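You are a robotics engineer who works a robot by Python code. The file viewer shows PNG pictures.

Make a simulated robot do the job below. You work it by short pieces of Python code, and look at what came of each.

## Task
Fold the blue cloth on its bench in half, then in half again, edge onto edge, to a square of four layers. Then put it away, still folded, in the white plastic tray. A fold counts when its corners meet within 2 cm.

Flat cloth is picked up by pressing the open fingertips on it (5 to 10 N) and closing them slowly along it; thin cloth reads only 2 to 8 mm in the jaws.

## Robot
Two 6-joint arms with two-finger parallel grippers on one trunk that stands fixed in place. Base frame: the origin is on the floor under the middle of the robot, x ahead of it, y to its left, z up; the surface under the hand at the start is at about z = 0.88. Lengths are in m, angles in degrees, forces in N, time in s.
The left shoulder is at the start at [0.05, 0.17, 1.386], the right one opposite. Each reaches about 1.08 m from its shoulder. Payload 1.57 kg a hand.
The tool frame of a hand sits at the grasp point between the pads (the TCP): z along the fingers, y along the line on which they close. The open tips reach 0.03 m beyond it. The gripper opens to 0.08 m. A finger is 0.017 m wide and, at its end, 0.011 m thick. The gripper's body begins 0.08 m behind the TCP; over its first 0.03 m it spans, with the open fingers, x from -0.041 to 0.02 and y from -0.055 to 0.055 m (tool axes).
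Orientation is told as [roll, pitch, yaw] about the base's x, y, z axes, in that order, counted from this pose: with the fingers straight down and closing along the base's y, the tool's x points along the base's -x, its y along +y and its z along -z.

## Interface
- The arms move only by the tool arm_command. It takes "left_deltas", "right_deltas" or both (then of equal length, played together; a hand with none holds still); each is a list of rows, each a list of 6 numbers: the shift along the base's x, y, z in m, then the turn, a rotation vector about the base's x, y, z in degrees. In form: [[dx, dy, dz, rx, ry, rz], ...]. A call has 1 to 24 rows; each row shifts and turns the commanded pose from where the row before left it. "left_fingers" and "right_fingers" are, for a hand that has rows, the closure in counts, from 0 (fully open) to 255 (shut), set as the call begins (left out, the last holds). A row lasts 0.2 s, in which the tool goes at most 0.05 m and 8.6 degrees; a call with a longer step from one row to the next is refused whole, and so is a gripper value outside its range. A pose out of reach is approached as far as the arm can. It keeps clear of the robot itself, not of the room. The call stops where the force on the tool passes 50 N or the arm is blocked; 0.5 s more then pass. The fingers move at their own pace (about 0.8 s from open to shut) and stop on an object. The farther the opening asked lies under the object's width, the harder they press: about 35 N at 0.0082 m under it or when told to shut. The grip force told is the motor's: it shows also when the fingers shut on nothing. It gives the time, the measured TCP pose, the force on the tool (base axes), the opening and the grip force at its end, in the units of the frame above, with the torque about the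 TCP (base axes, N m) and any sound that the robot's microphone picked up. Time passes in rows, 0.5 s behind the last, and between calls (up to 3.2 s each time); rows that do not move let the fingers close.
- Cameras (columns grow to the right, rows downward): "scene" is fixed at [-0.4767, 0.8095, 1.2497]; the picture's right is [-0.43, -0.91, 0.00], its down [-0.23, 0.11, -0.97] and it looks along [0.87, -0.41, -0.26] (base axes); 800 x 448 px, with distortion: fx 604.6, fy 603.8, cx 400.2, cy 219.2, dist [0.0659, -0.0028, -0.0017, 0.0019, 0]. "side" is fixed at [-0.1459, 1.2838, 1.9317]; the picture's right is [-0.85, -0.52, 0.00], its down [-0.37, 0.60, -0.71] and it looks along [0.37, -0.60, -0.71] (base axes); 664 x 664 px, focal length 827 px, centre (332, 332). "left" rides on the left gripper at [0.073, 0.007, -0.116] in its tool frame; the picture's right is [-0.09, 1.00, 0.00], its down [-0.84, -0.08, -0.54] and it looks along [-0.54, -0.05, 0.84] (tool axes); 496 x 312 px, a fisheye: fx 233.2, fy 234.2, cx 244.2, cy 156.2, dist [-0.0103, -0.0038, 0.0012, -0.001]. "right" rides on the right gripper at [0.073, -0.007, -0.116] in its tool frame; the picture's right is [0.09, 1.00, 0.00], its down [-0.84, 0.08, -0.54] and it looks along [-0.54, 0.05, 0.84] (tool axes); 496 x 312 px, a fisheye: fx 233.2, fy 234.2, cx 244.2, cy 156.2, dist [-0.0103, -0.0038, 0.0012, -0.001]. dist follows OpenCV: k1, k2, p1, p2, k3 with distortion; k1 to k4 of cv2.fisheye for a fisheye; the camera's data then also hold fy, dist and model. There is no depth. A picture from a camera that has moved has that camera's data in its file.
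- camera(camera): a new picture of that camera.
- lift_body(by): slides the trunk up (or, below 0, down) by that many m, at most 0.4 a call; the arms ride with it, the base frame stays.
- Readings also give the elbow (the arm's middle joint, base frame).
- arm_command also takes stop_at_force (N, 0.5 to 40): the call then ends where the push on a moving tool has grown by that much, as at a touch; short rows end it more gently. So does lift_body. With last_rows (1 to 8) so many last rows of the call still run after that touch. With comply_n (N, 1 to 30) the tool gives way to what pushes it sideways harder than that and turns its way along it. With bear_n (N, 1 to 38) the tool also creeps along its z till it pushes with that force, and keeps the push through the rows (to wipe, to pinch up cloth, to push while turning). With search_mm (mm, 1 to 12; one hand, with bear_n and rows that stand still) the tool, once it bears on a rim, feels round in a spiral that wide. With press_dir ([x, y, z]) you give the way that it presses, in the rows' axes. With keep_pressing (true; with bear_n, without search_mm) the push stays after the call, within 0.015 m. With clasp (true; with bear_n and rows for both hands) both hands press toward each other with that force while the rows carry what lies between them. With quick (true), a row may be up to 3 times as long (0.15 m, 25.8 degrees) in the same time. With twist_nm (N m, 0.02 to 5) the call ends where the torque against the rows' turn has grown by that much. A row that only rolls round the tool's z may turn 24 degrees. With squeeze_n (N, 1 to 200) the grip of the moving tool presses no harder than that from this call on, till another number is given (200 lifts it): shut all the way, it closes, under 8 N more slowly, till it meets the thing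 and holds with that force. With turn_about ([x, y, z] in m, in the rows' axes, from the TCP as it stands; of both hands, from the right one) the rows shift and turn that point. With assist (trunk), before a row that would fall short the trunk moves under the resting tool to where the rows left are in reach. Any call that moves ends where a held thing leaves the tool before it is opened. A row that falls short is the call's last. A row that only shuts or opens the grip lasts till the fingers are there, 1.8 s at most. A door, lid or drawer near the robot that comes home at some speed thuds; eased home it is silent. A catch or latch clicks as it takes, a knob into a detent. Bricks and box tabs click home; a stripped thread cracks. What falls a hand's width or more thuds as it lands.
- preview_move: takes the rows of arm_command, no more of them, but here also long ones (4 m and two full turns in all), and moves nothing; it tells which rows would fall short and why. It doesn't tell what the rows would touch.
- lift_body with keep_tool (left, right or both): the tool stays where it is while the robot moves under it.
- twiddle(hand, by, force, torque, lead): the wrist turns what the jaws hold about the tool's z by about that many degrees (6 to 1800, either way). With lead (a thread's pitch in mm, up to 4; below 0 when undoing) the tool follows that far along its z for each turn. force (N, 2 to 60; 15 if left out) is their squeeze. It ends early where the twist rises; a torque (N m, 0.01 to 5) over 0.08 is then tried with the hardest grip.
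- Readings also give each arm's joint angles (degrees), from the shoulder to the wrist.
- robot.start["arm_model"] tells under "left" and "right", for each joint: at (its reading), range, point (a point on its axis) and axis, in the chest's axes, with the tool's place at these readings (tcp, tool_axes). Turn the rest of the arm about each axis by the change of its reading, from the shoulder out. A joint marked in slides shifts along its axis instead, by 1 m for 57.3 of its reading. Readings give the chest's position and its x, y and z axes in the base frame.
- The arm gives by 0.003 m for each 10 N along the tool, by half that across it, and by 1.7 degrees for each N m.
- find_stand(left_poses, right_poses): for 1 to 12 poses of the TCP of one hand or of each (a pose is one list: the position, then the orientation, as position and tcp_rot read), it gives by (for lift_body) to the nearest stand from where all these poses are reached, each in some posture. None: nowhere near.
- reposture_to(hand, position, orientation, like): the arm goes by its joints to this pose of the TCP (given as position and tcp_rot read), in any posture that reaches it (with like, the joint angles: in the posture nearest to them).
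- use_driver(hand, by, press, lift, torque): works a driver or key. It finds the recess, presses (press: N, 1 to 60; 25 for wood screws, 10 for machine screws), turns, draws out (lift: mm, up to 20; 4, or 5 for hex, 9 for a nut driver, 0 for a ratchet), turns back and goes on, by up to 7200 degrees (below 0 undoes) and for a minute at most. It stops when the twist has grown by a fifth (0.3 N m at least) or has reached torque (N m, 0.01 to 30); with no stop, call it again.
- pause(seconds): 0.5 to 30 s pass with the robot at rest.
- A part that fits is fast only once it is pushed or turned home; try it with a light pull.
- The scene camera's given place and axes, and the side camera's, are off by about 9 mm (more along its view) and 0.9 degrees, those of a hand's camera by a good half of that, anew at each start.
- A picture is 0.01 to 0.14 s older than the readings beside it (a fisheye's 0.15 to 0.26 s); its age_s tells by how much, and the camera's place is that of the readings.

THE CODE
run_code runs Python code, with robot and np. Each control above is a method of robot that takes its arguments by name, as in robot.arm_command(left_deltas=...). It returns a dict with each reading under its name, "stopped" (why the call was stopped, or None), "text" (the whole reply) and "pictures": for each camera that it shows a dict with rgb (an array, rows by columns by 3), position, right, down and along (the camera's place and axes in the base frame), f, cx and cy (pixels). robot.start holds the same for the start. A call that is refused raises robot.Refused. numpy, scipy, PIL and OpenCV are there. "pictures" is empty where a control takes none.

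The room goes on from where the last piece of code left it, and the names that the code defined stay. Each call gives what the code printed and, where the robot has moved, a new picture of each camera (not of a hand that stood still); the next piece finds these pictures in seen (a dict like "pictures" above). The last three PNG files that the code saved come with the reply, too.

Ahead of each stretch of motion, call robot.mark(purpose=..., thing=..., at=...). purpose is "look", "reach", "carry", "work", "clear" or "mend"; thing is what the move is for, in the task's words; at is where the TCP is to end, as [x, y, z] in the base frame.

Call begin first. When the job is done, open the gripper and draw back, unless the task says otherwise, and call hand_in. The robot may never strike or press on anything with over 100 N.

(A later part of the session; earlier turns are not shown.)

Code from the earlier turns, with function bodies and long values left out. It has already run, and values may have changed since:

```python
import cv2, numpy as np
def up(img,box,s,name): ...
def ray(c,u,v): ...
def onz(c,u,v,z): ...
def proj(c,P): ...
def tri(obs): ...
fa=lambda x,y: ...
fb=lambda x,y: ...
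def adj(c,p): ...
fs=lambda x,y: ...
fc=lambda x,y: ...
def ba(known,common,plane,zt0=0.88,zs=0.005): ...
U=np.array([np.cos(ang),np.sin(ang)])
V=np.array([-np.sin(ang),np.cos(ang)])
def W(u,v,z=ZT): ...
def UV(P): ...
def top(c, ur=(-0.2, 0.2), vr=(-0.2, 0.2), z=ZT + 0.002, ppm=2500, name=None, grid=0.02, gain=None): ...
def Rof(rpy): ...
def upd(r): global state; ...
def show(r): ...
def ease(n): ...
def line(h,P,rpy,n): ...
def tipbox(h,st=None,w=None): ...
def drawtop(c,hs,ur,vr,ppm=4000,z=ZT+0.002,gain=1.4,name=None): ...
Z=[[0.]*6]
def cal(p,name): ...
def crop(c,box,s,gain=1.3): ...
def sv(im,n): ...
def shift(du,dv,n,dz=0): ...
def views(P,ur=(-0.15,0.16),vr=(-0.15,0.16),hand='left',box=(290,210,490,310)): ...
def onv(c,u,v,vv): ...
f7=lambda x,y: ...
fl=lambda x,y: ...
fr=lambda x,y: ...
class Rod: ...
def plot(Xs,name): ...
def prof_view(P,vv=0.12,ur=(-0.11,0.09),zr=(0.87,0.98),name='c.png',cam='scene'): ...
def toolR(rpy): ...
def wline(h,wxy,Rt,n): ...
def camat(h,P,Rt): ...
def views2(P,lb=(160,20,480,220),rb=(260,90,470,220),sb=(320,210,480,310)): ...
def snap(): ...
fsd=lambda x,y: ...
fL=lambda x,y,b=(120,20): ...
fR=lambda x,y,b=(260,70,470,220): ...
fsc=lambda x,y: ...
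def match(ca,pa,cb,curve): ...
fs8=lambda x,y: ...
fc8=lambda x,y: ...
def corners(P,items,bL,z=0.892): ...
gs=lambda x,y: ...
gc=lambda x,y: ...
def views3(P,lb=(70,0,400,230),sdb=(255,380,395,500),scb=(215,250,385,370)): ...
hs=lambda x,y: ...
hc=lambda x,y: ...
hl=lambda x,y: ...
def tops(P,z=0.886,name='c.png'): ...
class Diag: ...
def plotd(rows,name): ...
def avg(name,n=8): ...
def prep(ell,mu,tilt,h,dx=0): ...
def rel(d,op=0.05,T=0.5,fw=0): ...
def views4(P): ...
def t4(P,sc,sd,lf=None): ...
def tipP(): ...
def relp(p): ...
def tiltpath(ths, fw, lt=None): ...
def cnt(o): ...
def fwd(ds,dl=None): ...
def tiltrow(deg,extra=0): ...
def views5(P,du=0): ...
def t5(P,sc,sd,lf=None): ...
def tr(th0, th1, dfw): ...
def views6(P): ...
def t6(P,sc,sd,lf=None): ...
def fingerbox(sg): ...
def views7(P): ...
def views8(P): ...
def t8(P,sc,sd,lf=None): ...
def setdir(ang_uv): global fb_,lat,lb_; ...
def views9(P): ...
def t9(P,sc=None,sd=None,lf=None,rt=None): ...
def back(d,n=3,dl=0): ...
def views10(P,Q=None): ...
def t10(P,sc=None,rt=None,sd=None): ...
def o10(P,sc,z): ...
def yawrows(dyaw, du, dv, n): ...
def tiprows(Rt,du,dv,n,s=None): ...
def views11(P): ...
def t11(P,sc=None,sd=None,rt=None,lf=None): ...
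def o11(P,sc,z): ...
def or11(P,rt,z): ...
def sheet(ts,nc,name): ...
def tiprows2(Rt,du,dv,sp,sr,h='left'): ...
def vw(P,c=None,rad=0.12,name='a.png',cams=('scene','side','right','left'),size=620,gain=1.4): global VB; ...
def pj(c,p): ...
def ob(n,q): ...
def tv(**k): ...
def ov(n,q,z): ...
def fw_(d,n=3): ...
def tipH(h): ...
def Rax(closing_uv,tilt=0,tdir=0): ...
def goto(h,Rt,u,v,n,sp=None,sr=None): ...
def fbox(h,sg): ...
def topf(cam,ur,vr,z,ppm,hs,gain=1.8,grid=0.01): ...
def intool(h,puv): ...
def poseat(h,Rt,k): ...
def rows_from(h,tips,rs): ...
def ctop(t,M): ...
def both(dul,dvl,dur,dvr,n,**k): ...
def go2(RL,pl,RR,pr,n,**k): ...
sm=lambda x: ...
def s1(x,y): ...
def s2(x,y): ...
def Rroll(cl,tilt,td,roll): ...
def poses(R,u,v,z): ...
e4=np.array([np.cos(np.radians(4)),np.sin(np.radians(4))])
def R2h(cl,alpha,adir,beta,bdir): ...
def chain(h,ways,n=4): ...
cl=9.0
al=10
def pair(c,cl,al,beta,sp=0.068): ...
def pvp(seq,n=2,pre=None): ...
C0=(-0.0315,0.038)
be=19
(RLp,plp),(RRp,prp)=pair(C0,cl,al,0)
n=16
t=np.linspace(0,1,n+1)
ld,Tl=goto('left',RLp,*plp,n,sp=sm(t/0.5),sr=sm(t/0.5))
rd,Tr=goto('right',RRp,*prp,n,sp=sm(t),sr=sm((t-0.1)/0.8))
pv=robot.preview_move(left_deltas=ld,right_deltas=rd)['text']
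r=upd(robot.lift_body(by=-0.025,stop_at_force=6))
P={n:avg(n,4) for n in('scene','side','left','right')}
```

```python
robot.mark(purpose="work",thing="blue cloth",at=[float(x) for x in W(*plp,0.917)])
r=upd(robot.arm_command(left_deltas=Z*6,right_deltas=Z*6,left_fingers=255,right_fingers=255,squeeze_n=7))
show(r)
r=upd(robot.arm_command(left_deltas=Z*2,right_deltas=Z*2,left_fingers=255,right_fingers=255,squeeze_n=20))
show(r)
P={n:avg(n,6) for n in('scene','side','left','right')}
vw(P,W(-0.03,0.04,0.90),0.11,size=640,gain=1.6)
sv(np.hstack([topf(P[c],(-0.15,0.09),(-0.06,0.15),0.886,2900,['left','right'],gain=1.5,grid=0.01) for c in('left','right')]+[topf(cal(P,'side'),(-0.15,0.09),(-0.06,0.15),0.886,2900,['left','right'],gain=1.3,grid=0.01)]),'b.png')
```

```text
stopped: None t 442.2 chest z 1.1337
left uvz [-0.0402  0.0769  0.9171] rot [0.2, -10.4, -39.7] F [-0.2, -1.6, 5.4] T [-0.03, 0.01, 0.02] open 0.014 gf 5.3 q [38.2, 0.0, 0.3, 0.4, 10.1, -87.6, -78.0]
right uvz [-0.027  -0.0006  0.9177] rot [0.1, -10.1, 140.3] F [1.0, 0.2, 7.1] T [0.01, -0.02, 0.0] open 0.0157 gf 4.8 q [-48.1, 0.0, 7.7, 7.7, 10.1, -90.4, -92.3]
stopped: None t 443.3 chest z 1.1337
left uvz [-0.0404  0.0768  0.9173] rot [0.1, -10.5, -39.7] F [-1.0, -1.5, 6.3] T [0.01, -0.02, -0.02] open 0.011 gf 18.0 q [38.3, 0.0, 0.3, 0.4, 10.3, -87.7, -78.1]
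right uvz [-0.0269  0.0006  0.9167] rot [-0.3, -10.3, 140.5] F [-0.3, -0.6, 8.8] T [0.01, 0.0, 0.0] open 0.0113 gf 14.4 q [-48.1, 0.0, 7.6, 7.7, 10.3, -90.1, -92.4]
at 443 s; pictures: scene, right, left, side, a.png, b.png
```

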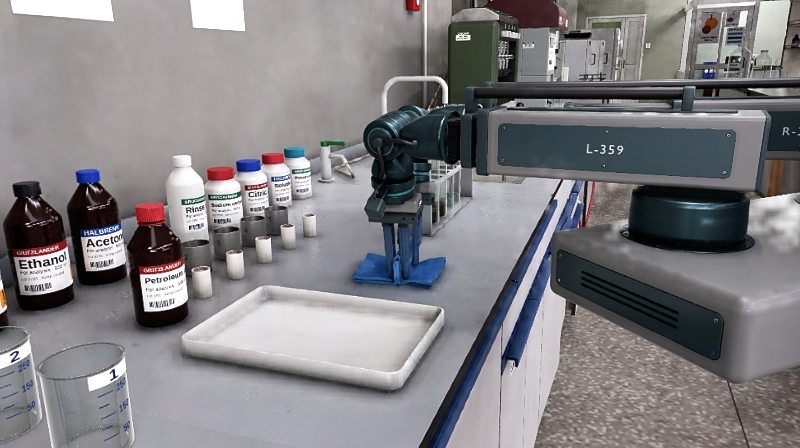

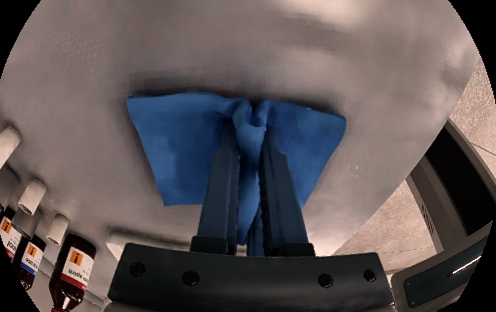

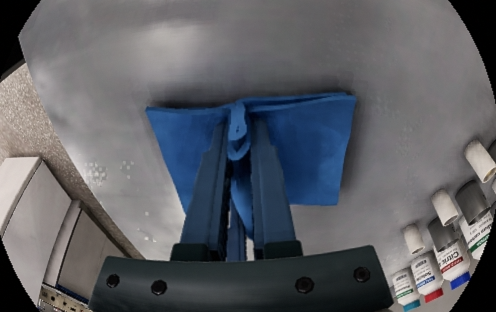

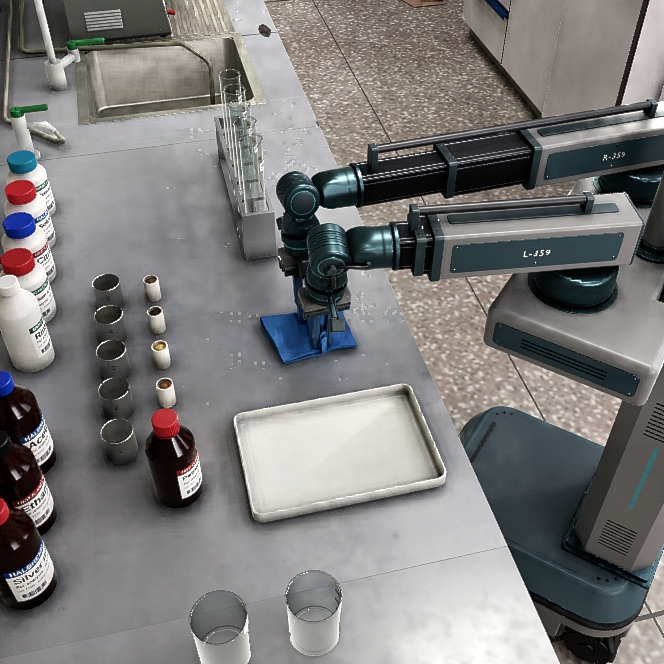

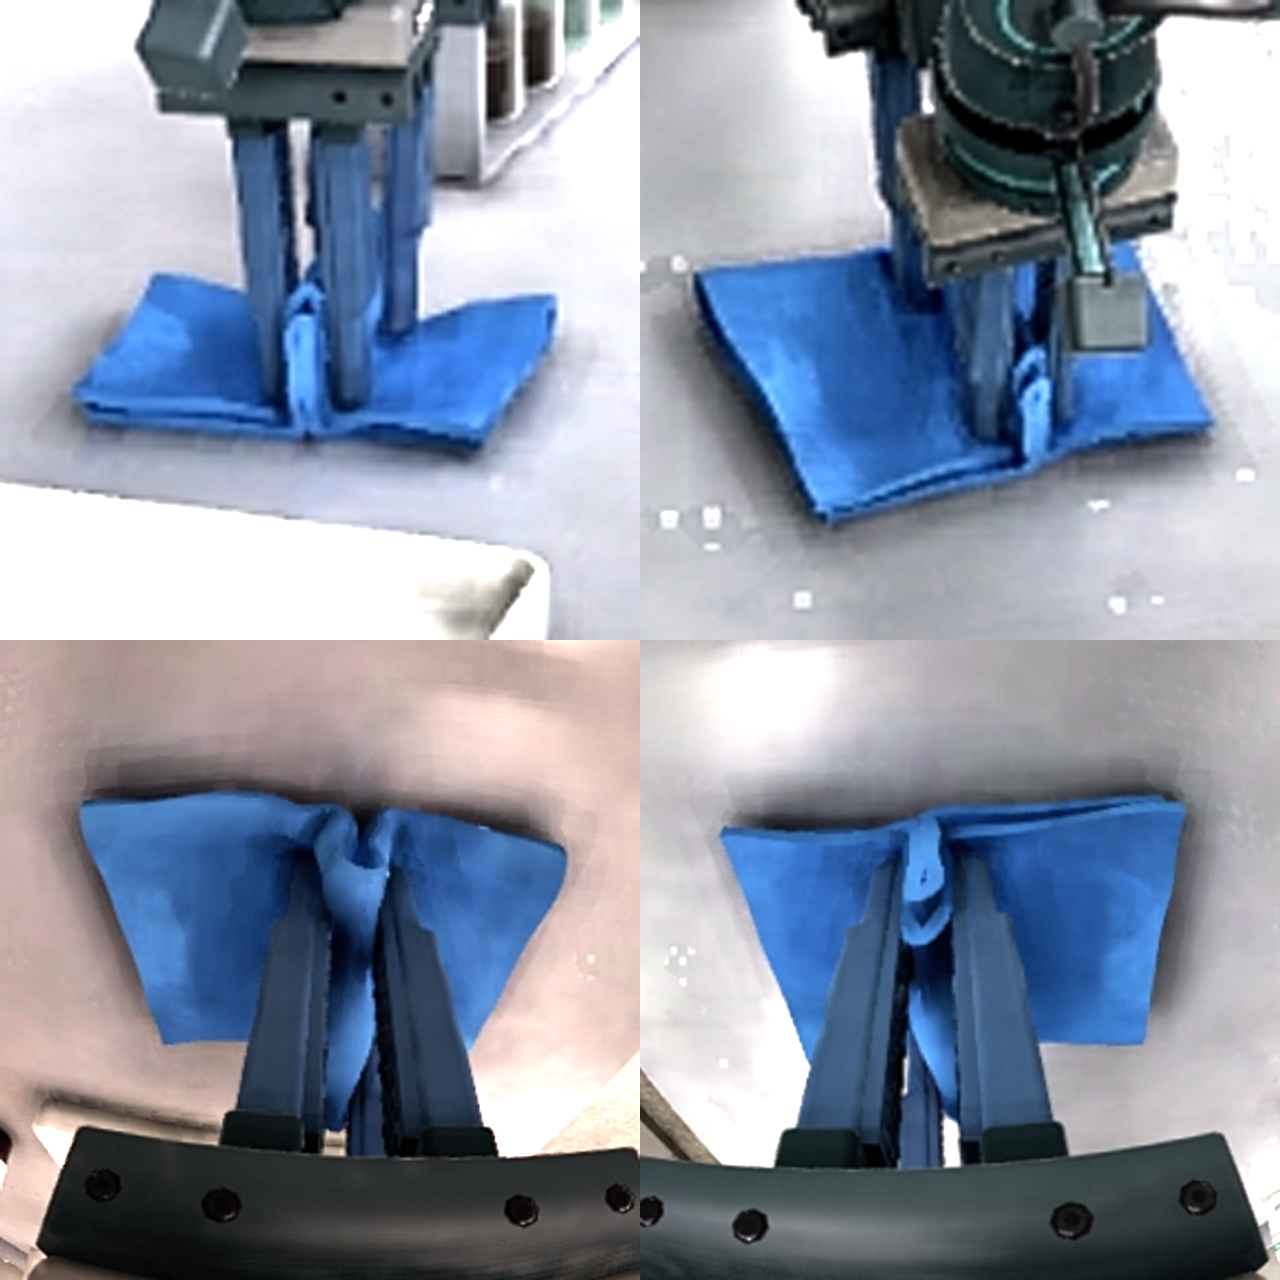

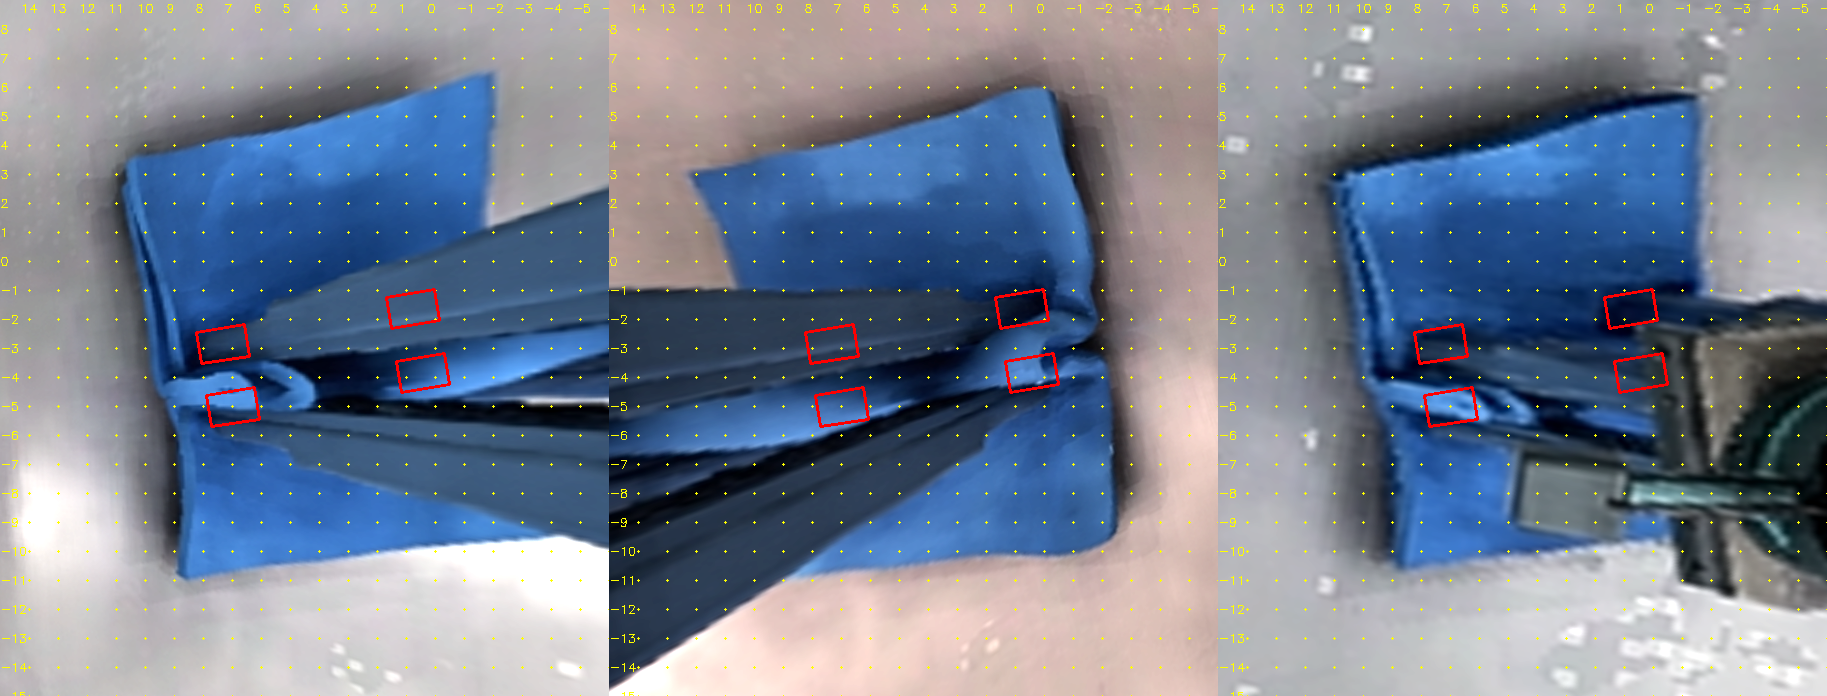

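```python
def cen(): return (UV(tipH('left'))+UV(tipH('right')))/2
def mv2(c,cl_,beta,n,sp=None,sr=None,**k):
    (Ra,pa),(Rb,pb)=pair(c,cl_,al,beta,SP)
    ld,Tl=goto('left',Ra,*pa,n,sp,sr);rd,Tr=goto('right',Rb,*pb,n,sp,sr)
    pv=robot.preview_move(left_deltas=ld,right_deltas=rd)['text'];assert 'every row' in pv,pv
    return upd(robot.arm_command(left_deltas=ld,right_deltas=rd,**k))
robot.mark(purpose="work",thing="blue cloth",at=[float(x) for x in W(0.04,0.08,0.93)])
r=upd(robot.lift_body(by=0.085))
SP=float(np.linalg.norm((UV(tipH('left'))-UV(tipH('right')))[:2]));print('SP',SP)
r=mv2((-0.05,0.04),4,19,5)
show(r);print(UV(tipH('left')),UV(tipH('right')))
P={n:avg(n,3) for n in('scene','side','left','right')}
vw(P,W(-0.05,0.04,0.94),0.11,size=640,gain=1.6)
```

```text
SP 0.06815752449888814
stopped: None t 447.3 chest z 1.2179
left uvz [-0.0443  0.0792  1.0125] rot [-19.2, -9.3, -41.3] F [0.5, 0.1, -0.6] T [0.06, -0.06, -0.01] open 0.0103 gf 19.5 q [39.4, 0.0, 2.3, 2.4, 12.3, -107.3, -80.3]
right uvz [-0.0361  0.0013  1.0126] rot [19.3, -9.5, 132.2] F [-0.4, 0.8, -0.6] T [0.07, -0.06, 0.05] open 0.0103 gf 18.9 q [-48.1, 0.0, 9.3, 9.3, 11.6, -108.3, -83.8]
[-0.0535  0.0734  0.9845] [-0.0461  0.0059  0.9847]
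at 449 s; pictures: scene, right, left, side, a.png
```

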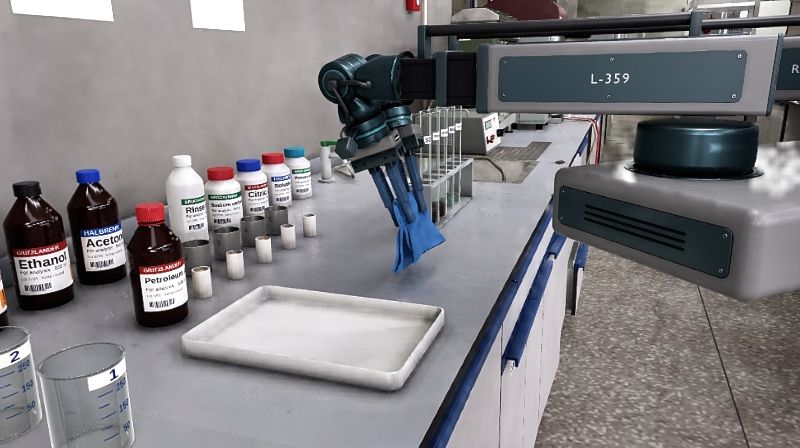

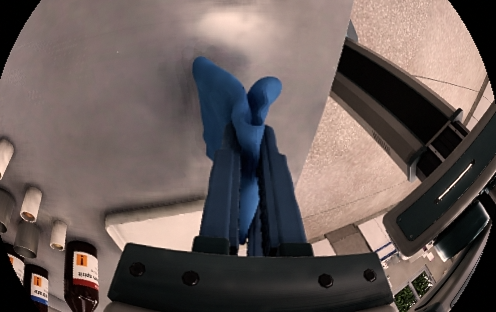

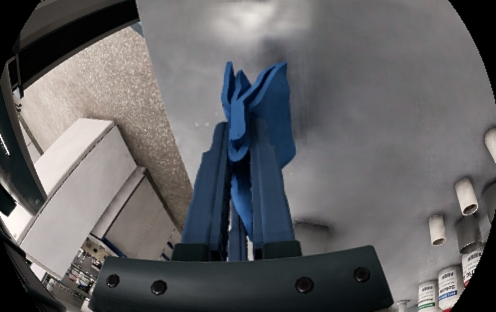

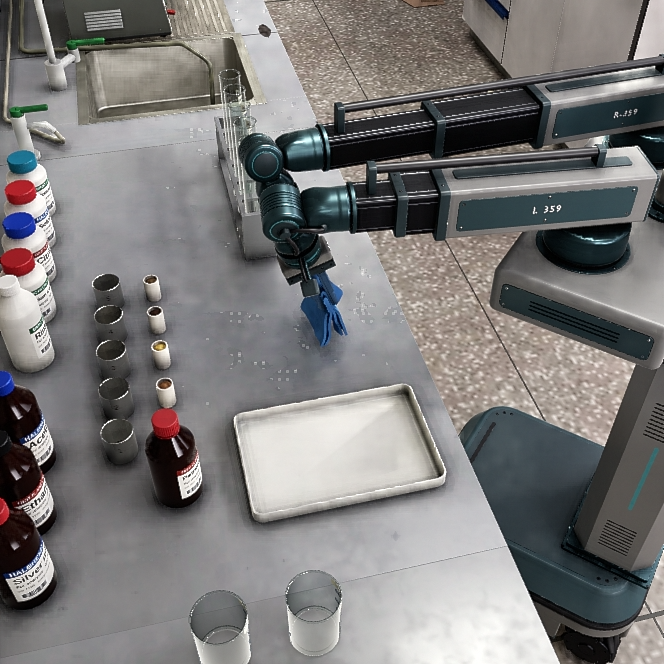

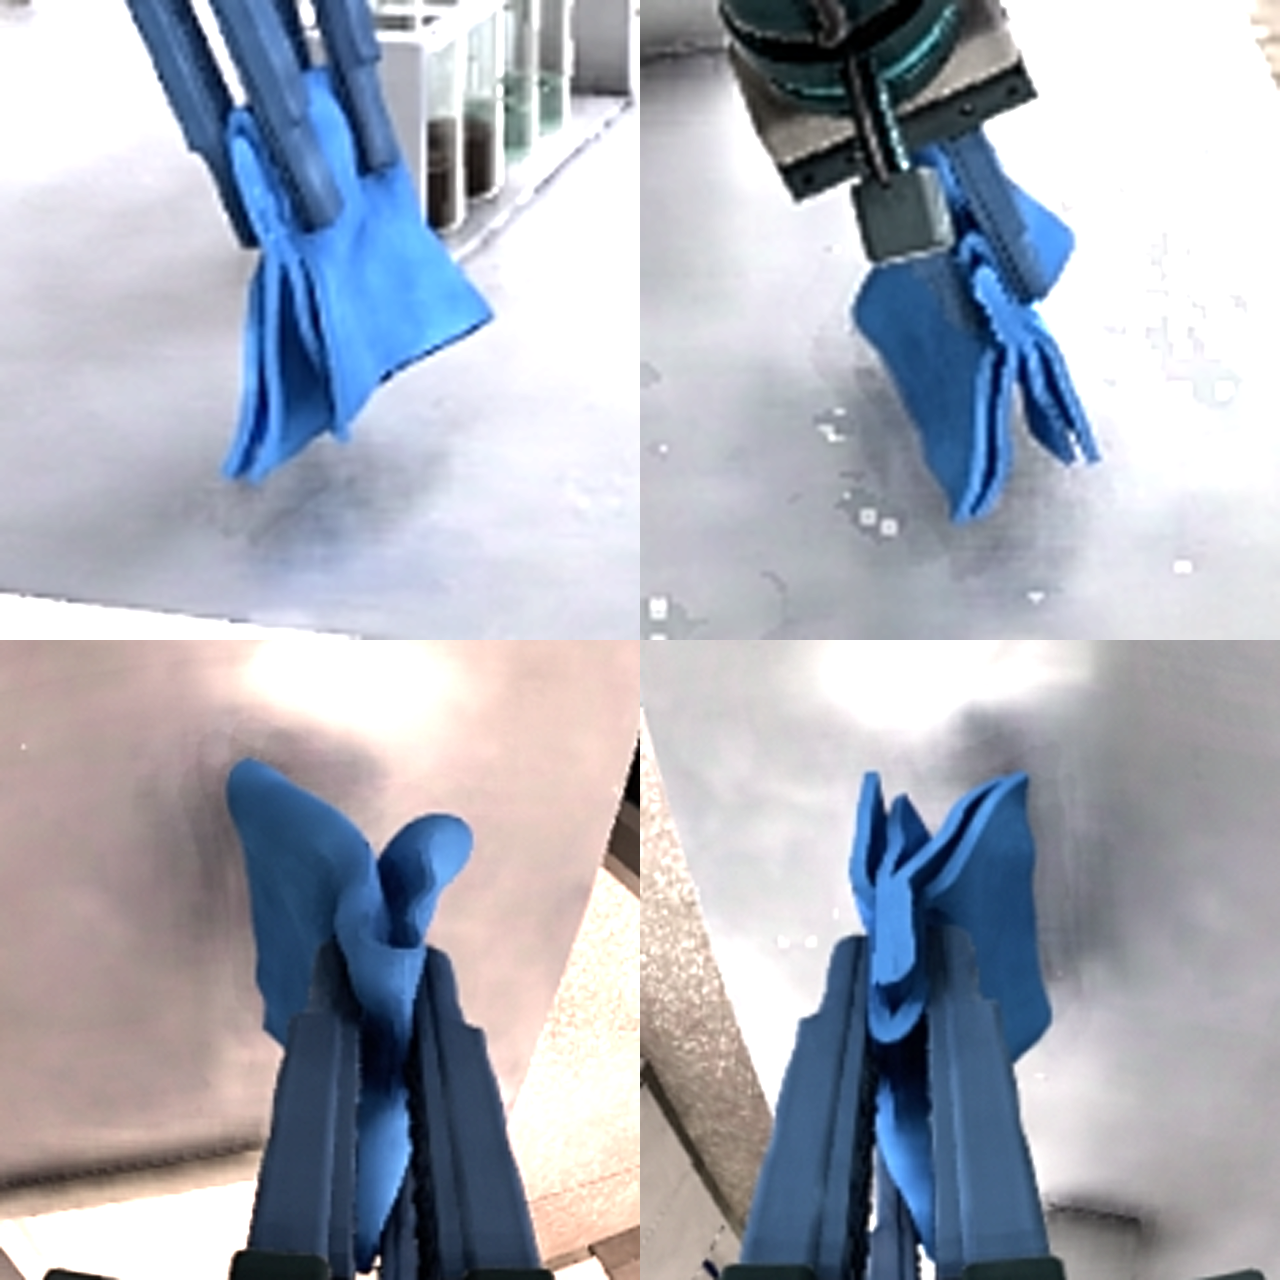

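```python
print('low out',tv(scene=(228,472),side=(958,518),left=(1025,775)))
print('low m',tv(side=(858,318),right=(243,765)))
print('up out',tv(scene=(346,440),side=(1097,460),left=(872,772)))
print('up m',tv(scene=(493,316),side=(1072,240),right=(460,820)))
```

```text
low out (array([-0.0386,  0.0962,  0.9049]), [0.0007, 0.0007, 0.0006])
low m (array([-0.0233, -0.0154,  0.8981]), [0.0026, 0.0026])
up out (array([-0.0842,  0.0998,  0.9253]), [0.0023, 0.0021, 0.001])
up m (array([-0.0944, -0.0089,  0.9322]), [0.0027, 0.0027, 0.0016])
at 449 s; pictures: none, as the robot has not moved
```

```python
def step(dz,d,n=3):
    if dz: upd(robot.lift_body(by=-round(float(dz),4)))
    ld=shift(*(d*e4),n)
    pv=robot.preview_move(left_deltas=ld,right_deltas=ld)['text'];assert 'every row' in pv,pv
    return upd(robot.arm_command(left_deltas=ld,right_deltas=ld))
step(cen()[2]-0.959,0.028);r=step(0.008,0.024)
print(cen())
P={n:avg(n,3) for n in('scene','side','left','right')}
vw(P,W(-0.01,0.045,0.915),0.10,size=640,gain=1.6)
```

```text
[0.0014 0.0428 0.9503]
at 454 s; pictures: scene, right, left, side, a.png
```

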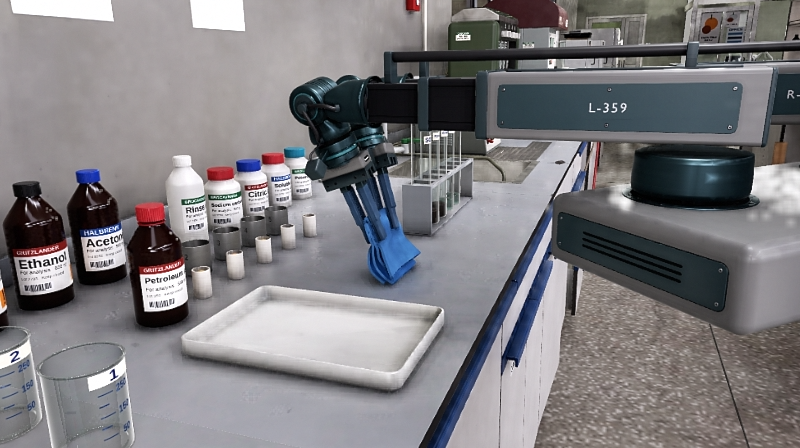

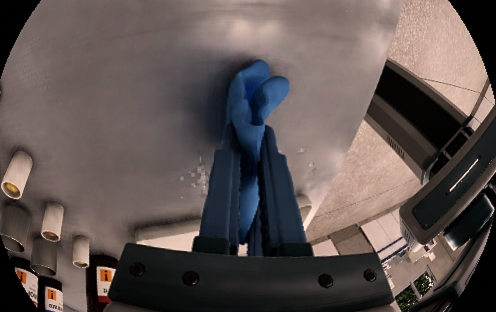

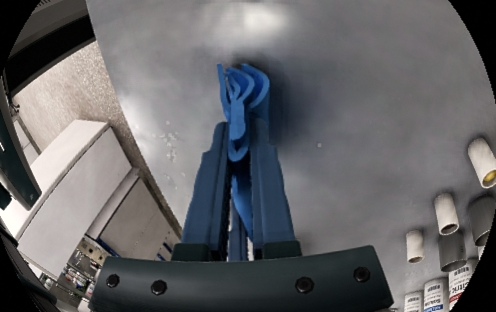

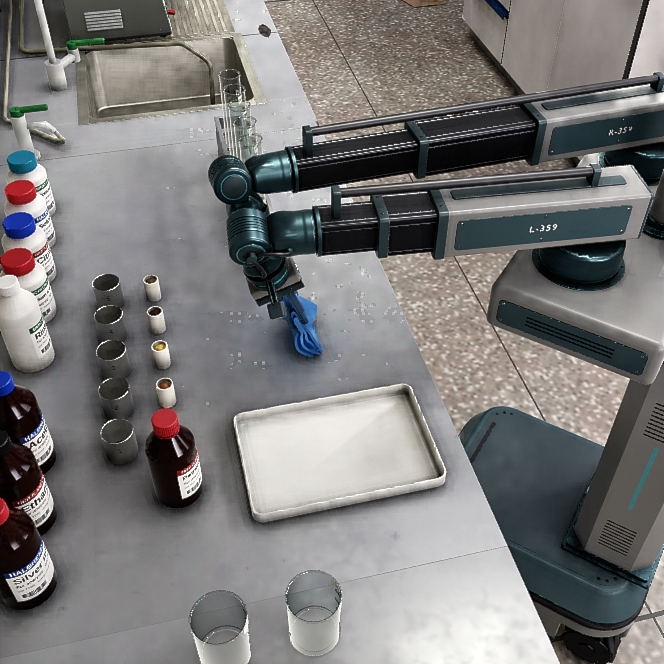

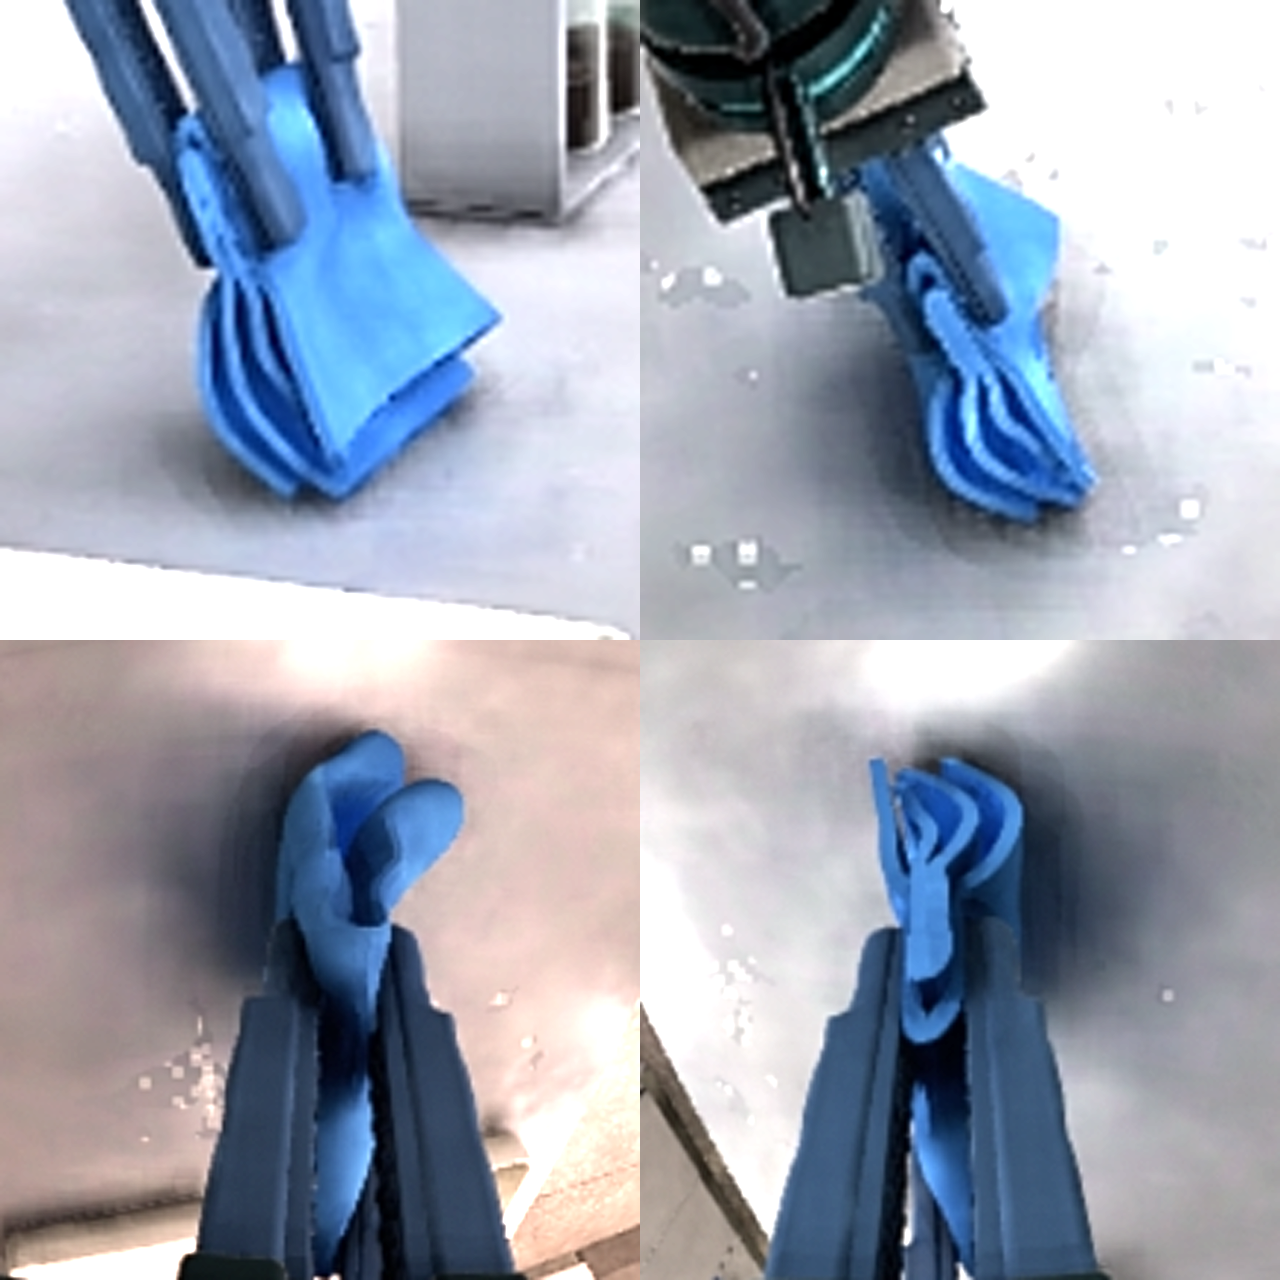

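```python
step(0.014,0.02);step(0.016,0.018);r=step(0.016,0.016)
show(r);print(cen())
P={n:avg(n,6) for n in('scene','side','left','right')}
vw(P,W(0.02,0.045,0.895),0.10,size=700,gain=1.6)
```

```text
stopped: None t 459.4 chest z 1.1388
left uvz [0.0616 0.0856 0.9318] rot [-19.2, -9.4, -41.2] F [-0.5, -0.8, 0.9] T [0.07, -0.06, 0.02] open 0.0103 gf 19.8 q [40.5, 0.0, 5.3, 5.4, 12.0, -107.5, -81.4]
right uvz [0.0694 0.0095 0.9323] rot [19.5, -9.6, 132.1] F [-0.6, 0.2, -0.1] T [0.11, -0.03, 0.02] open 0.0103 gf 19.3 q [-47.7, 0.0, 12.3, 12.4, 11.5, -108.3, -84.3]
[0.0559 0.0469 0.9041]
at 459 s; pictures: scene, right, left, side, a.png
```

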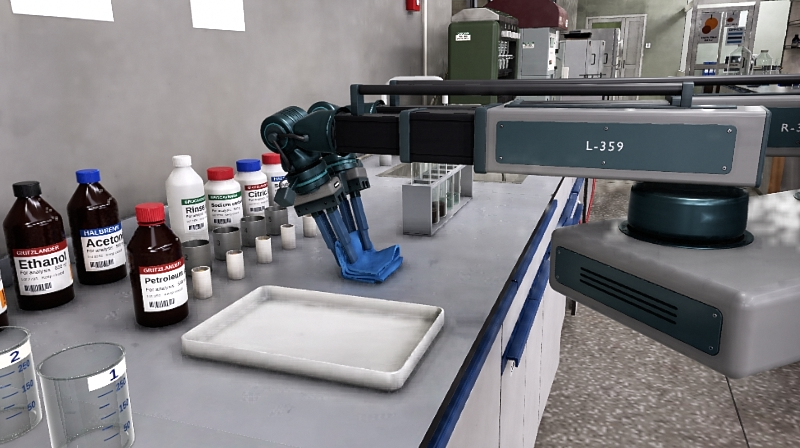

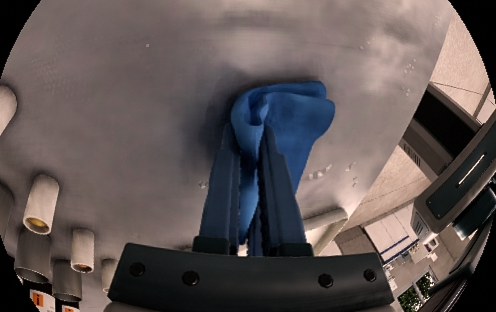

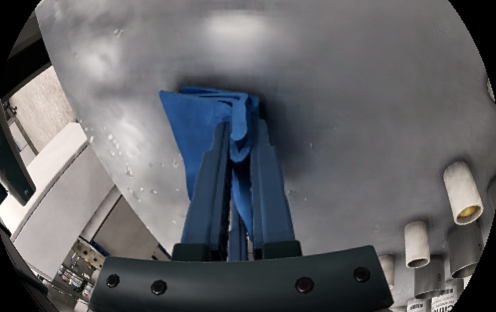

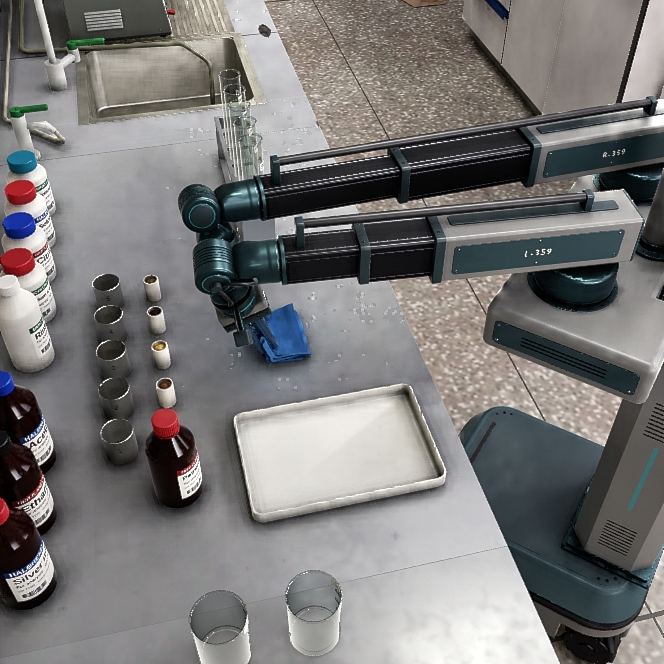

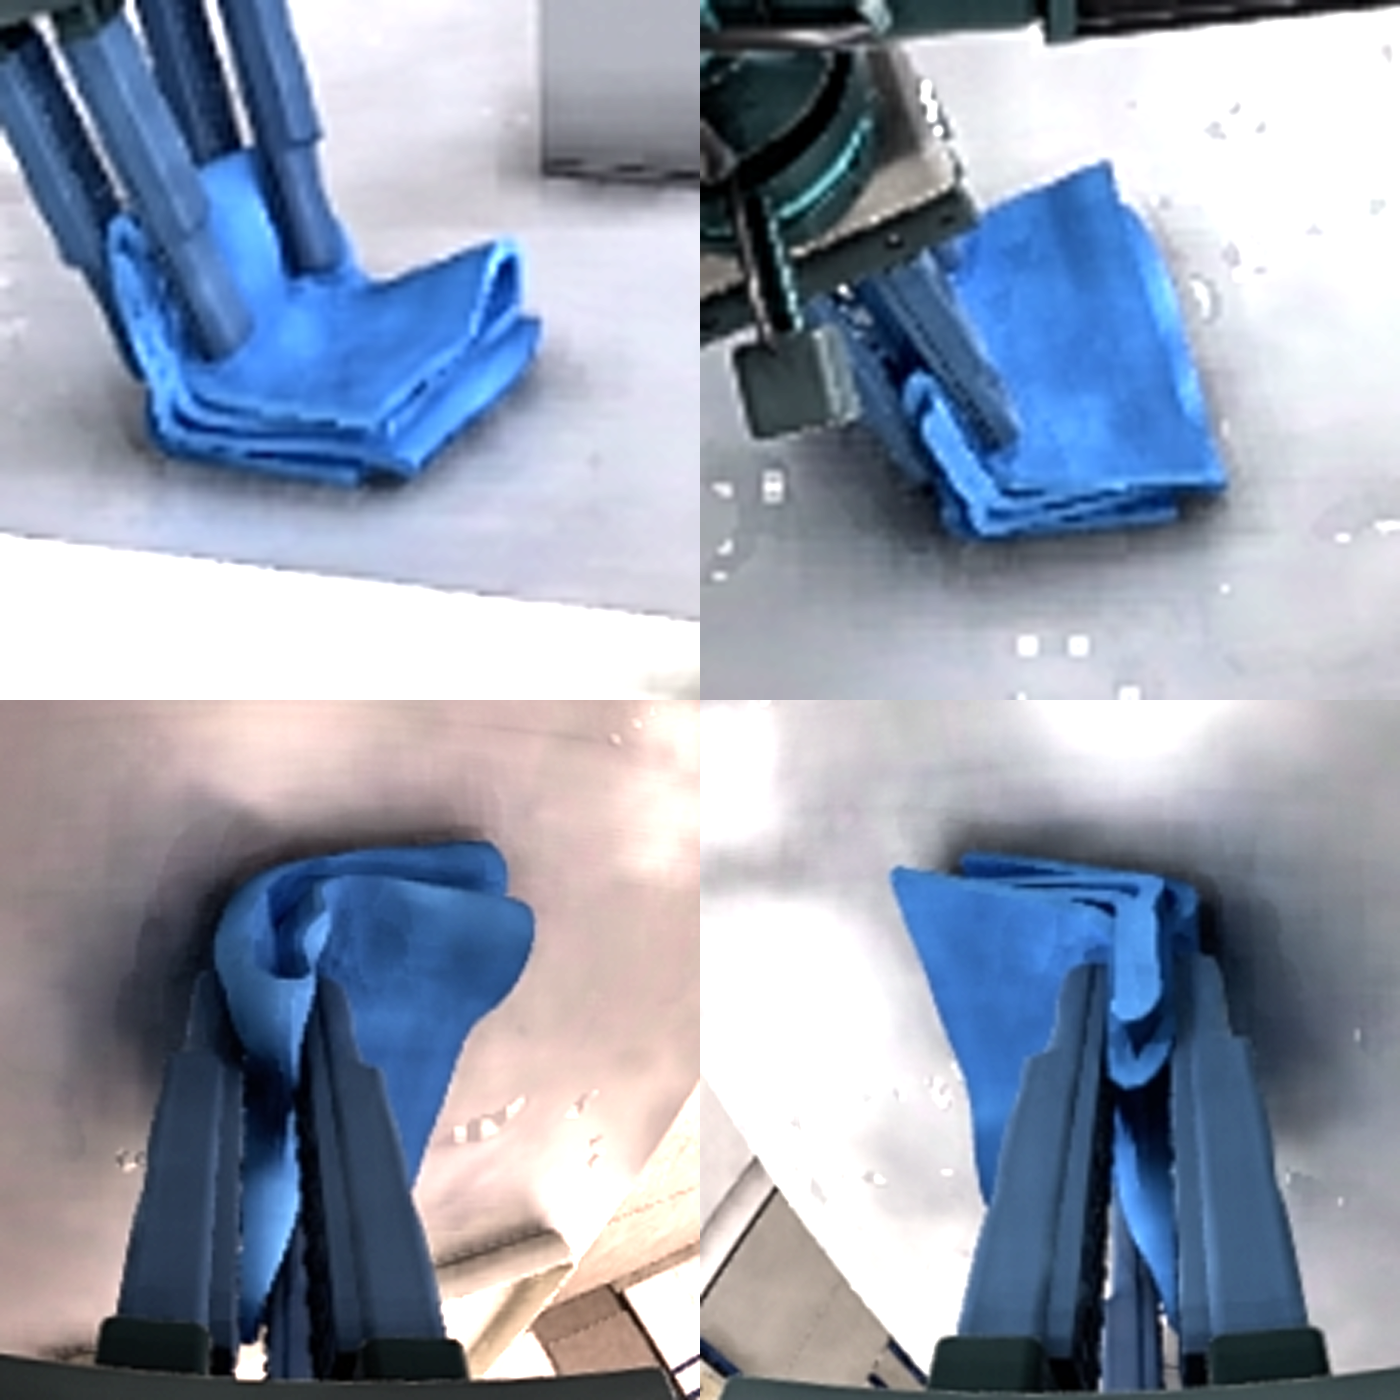

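```python
c={'low out':tv(scene=(357,478),side=(1178,518),left=(965,857)),
'low in':tv(scene=(413,470),side=(1226,488)),
'up out':tv(scene=(392,430),side=(1222,476),left=(893,870)),
'up m':tv(scene=(508,242),side=(1110,162),right=(527,910)),
'low m':tv(scene=(538,322),side=(1135,210),right=(497,850))}
for k,v in c.items():print(k,v)
for a,b in(('low out','low in'),('low out','up out'),('low in','up out'),('up m','low m')):print(a,b,round(float(np.linalg.norm(c[a][0]-c[b][0])),4))
```

```text
low out (array([-0.0057,  0.0986,  0.8812]), [0.0005, 0.0018, 0.0018])
low in (array([-0.0201,  0.095 ,  0.8845]), [0.0001, 0.0001])
up out (array([-0.0178,  0.1017,  0.8977]), [0.0004, 0.0009, 0.001])
up m (array([-0.0026, -0.0128,  0.9138]), [0.0018, 0.0012, 0.0012])
low m (array([-0.0098, -0.017 ,  0.8893]), [0.0015, 0.0012, 0.0007])
low out low in 0.0152
low out up out 0.0207
low in up out 0.015
up m low m 0.0259
at 459 s; pictures: none, as the robot has not moved
```

```python
r=upd(robot.arm_command(left_deltas=Z*3,right_deltas=Z*3,left_fingers=255,right_fingers=255,squeeze_n=5))
show(r)
P={n:avg(n,6) for n in('scene','side','left','right')}
vw(P,W(0.02,0.045,0.895),0.10,size=700,gain=1.6)
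```

```text
stopped: None t 460.1 chest z 1.1388
left uvz [0.0616 0.0859 0.9317] rot [-19.2, -9.3, -41.0] F [0.6, -0.4, 0.0] T [0.04, 0.0, 0.02] open 0.0125 gf 5.5 q [40.5, 0.0, 5.3, 5.4, 12.0, -107.5, -81.4]
right uvz [0.0693 0.0095 0.9323] rot [19.4, -9.6, 132.2] F [-0.2, 0.8, -0.3] T [0.07, -0.03, 0.0] open 0.0103 gf 19.3 q [-47.7, 0.0, 12.3, 12.4, 11.5, -108.3, -84.3]
at 460 s; pictures: scene, side, a.png
```

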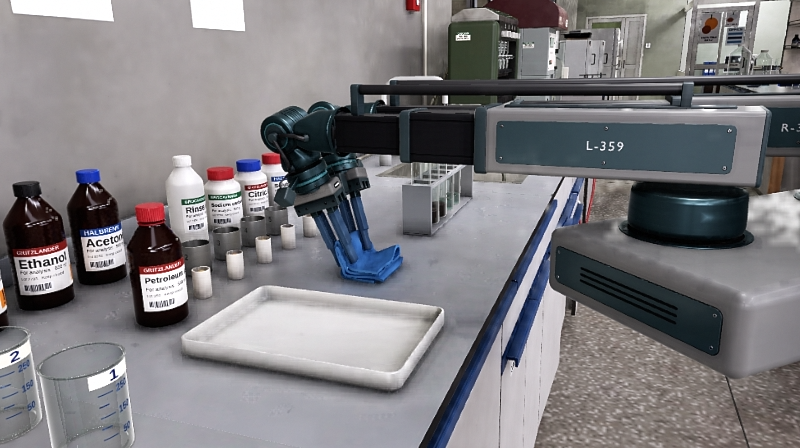

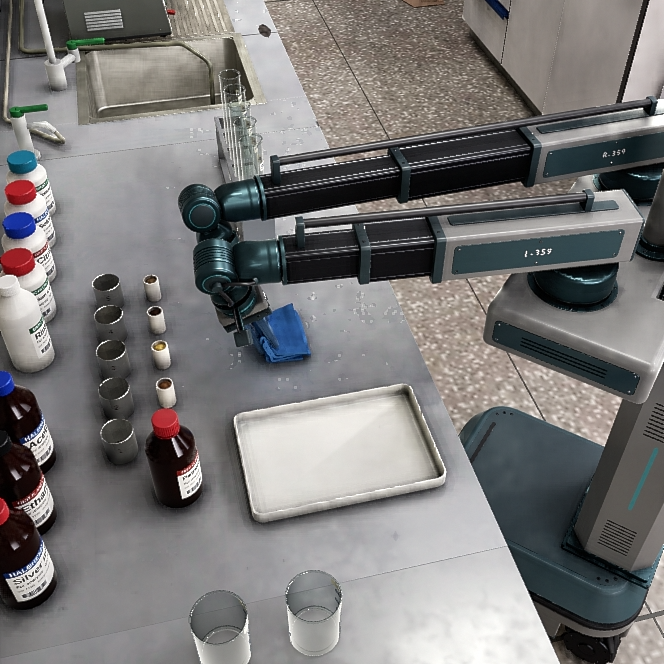

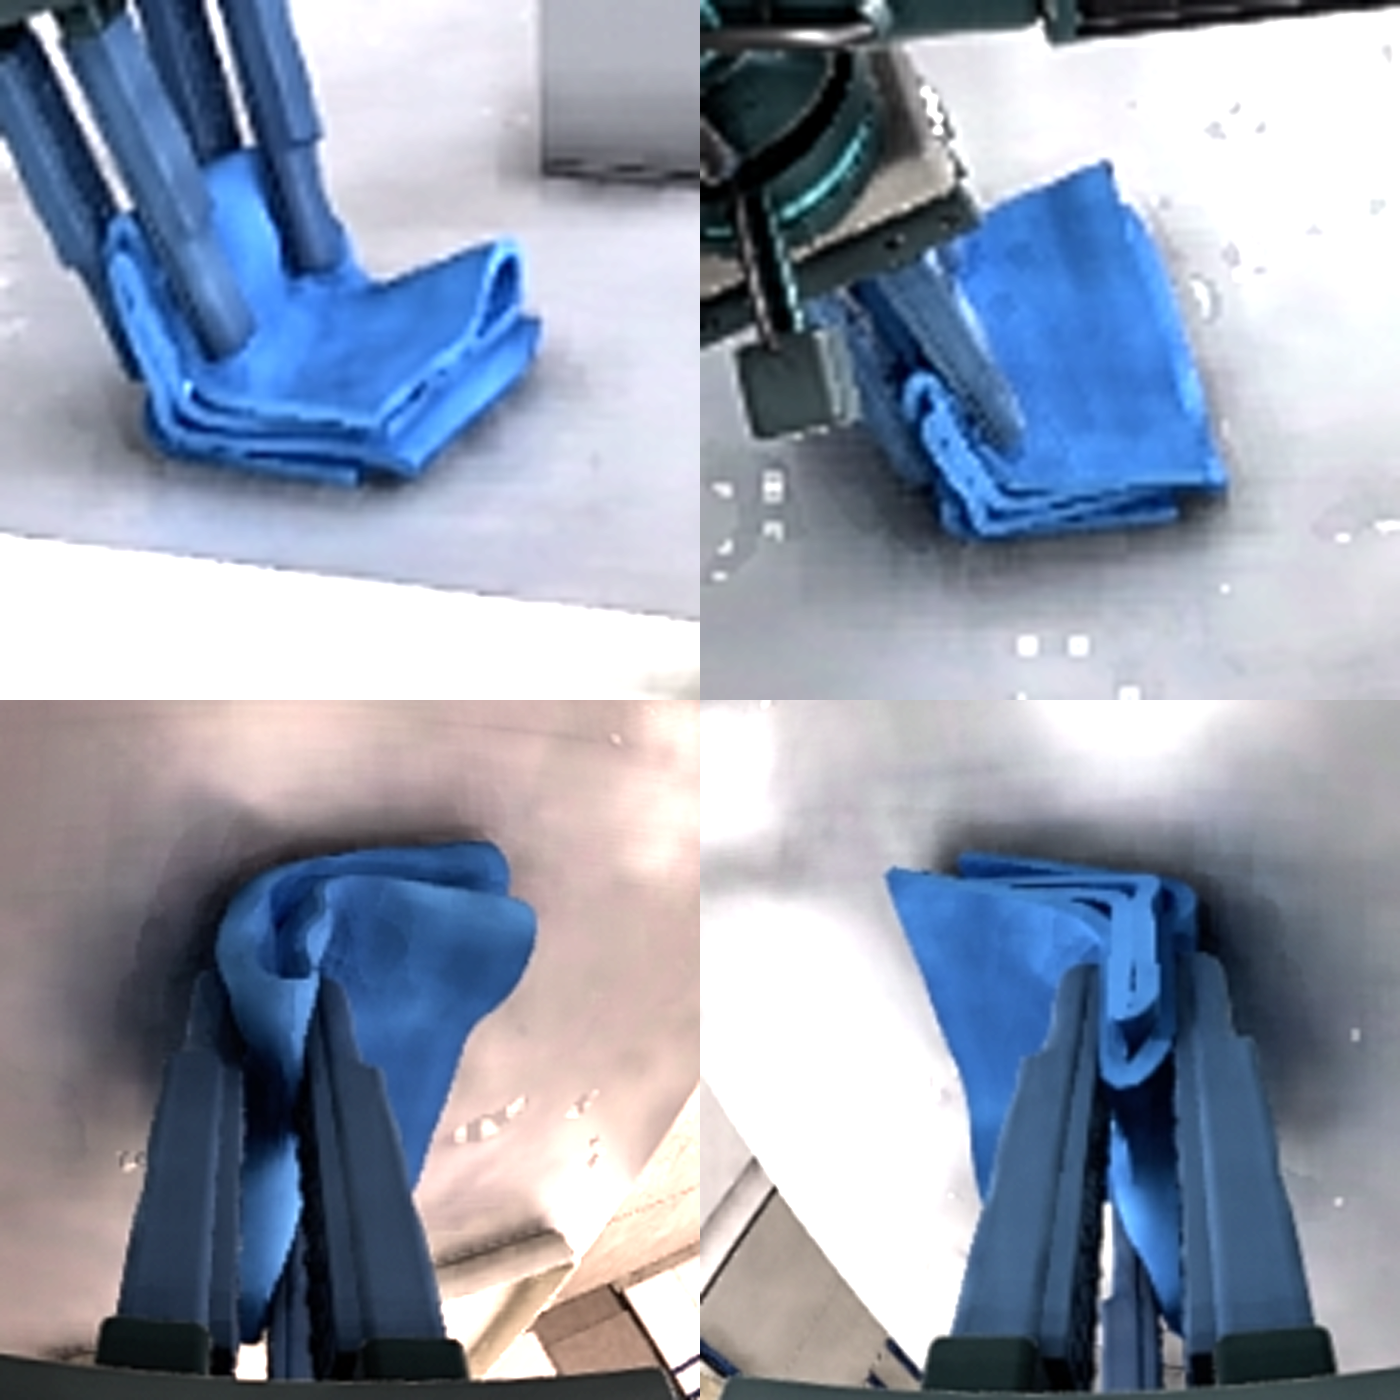

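```python
def pvq(seq,n=4):
    wl=[];wr=[]
    for c,cl_,b in seq:
        a,bb=pair(c,cl_,al,b,SP);wl.append(a);wr.append(bb)
    return robot.preview_move(left_deltas=chain('left',wl,n),right_deltas=chain('right',wr,n))['text']
for be in(19,21):
  for u in(-0.09,-0.10,-0.11):
    c=(u,0.307+0.07*(u+0.027))
    print(be,u,pvq([(((0.056+u)/2,0.175),4,be),(c,4,be),((0.012,0.3097),4,be)],7)[:260].replace('\n',' | '))
```

```text
19 -0.09 every row is in reach
19 -0.1 every row is in reach
19 -0.11 every row is in reach
21 -0.09 every row is in reach
21 -0.1 every row is in reach
21 -0.11 every row is in reach
at 460 s; pictures: scene, side
```

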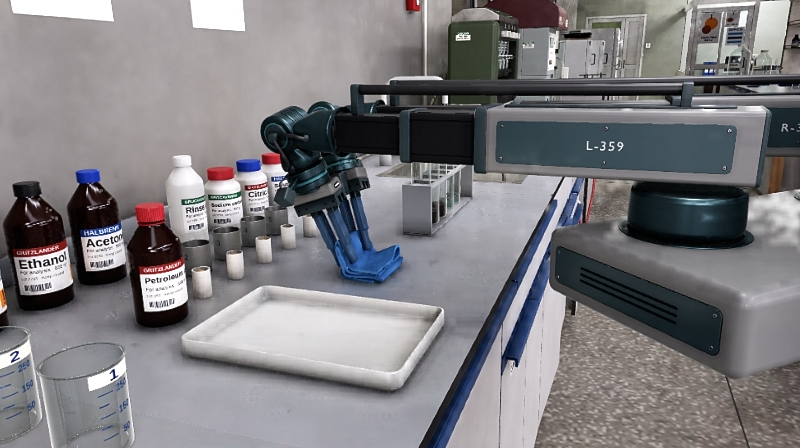

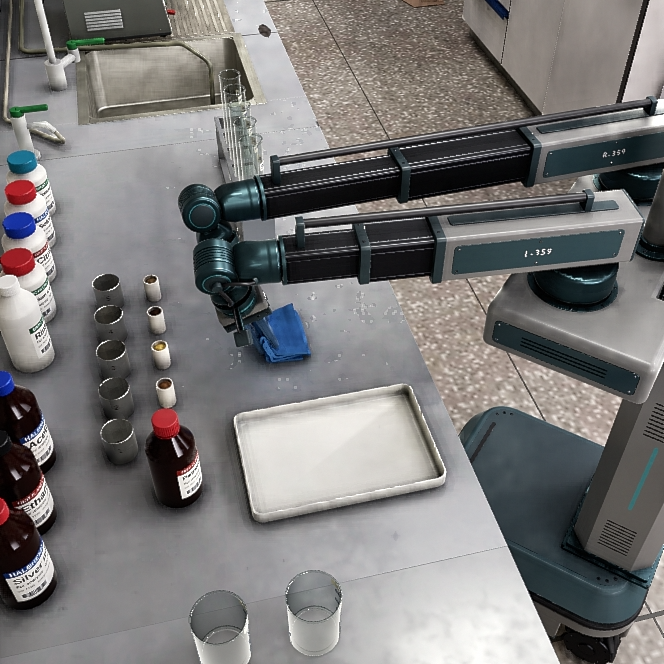

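```python
cT=(-0.105,0.307+0.07*(-0.105+0.027))
robot.mark(purpose="carry",thing="blue cloth",at=[float(x) for x in W(0.008,0.349,0.936)])
r=upd(robot.lift_body(by=0.10))
r=mv2(cT,4,21,14)
show(r);print(cen())
P={n:avg(n,3) for n in('scene','side','left','right')}
vw(P,W(-0.105,0.30,0.95),0.11,size=640,gain=1.4)
```

```text
stopped: None t 465.3 chest z 1.2383
left uvz [-0.1     0.3416  1.0345] rot [-20.9, -9.0, -41.5] F [0.2, -1.1, -0.4] T [0.02, -0.04, 0.0] open 0.0125 gf 5.8 q [70.7, 0.0, 2.7, 2.8, 0.0, -112.7, -113.9]
right uvz [-0.0926  0.2619  1.0353] rot [20.9, -9.3, 131.8] F [-0.2, 0.2, -1.3] T [0.08, -0.06, 0.02] open 0.0103 gf 19.2 q [-68.7, 0.0, 10.1, 10.1, 17.9, -104.3, -62.4]
[-0.1067  0.3011  1.0072]
at 466 s; pictures: scene, right, left, side, a.png
```

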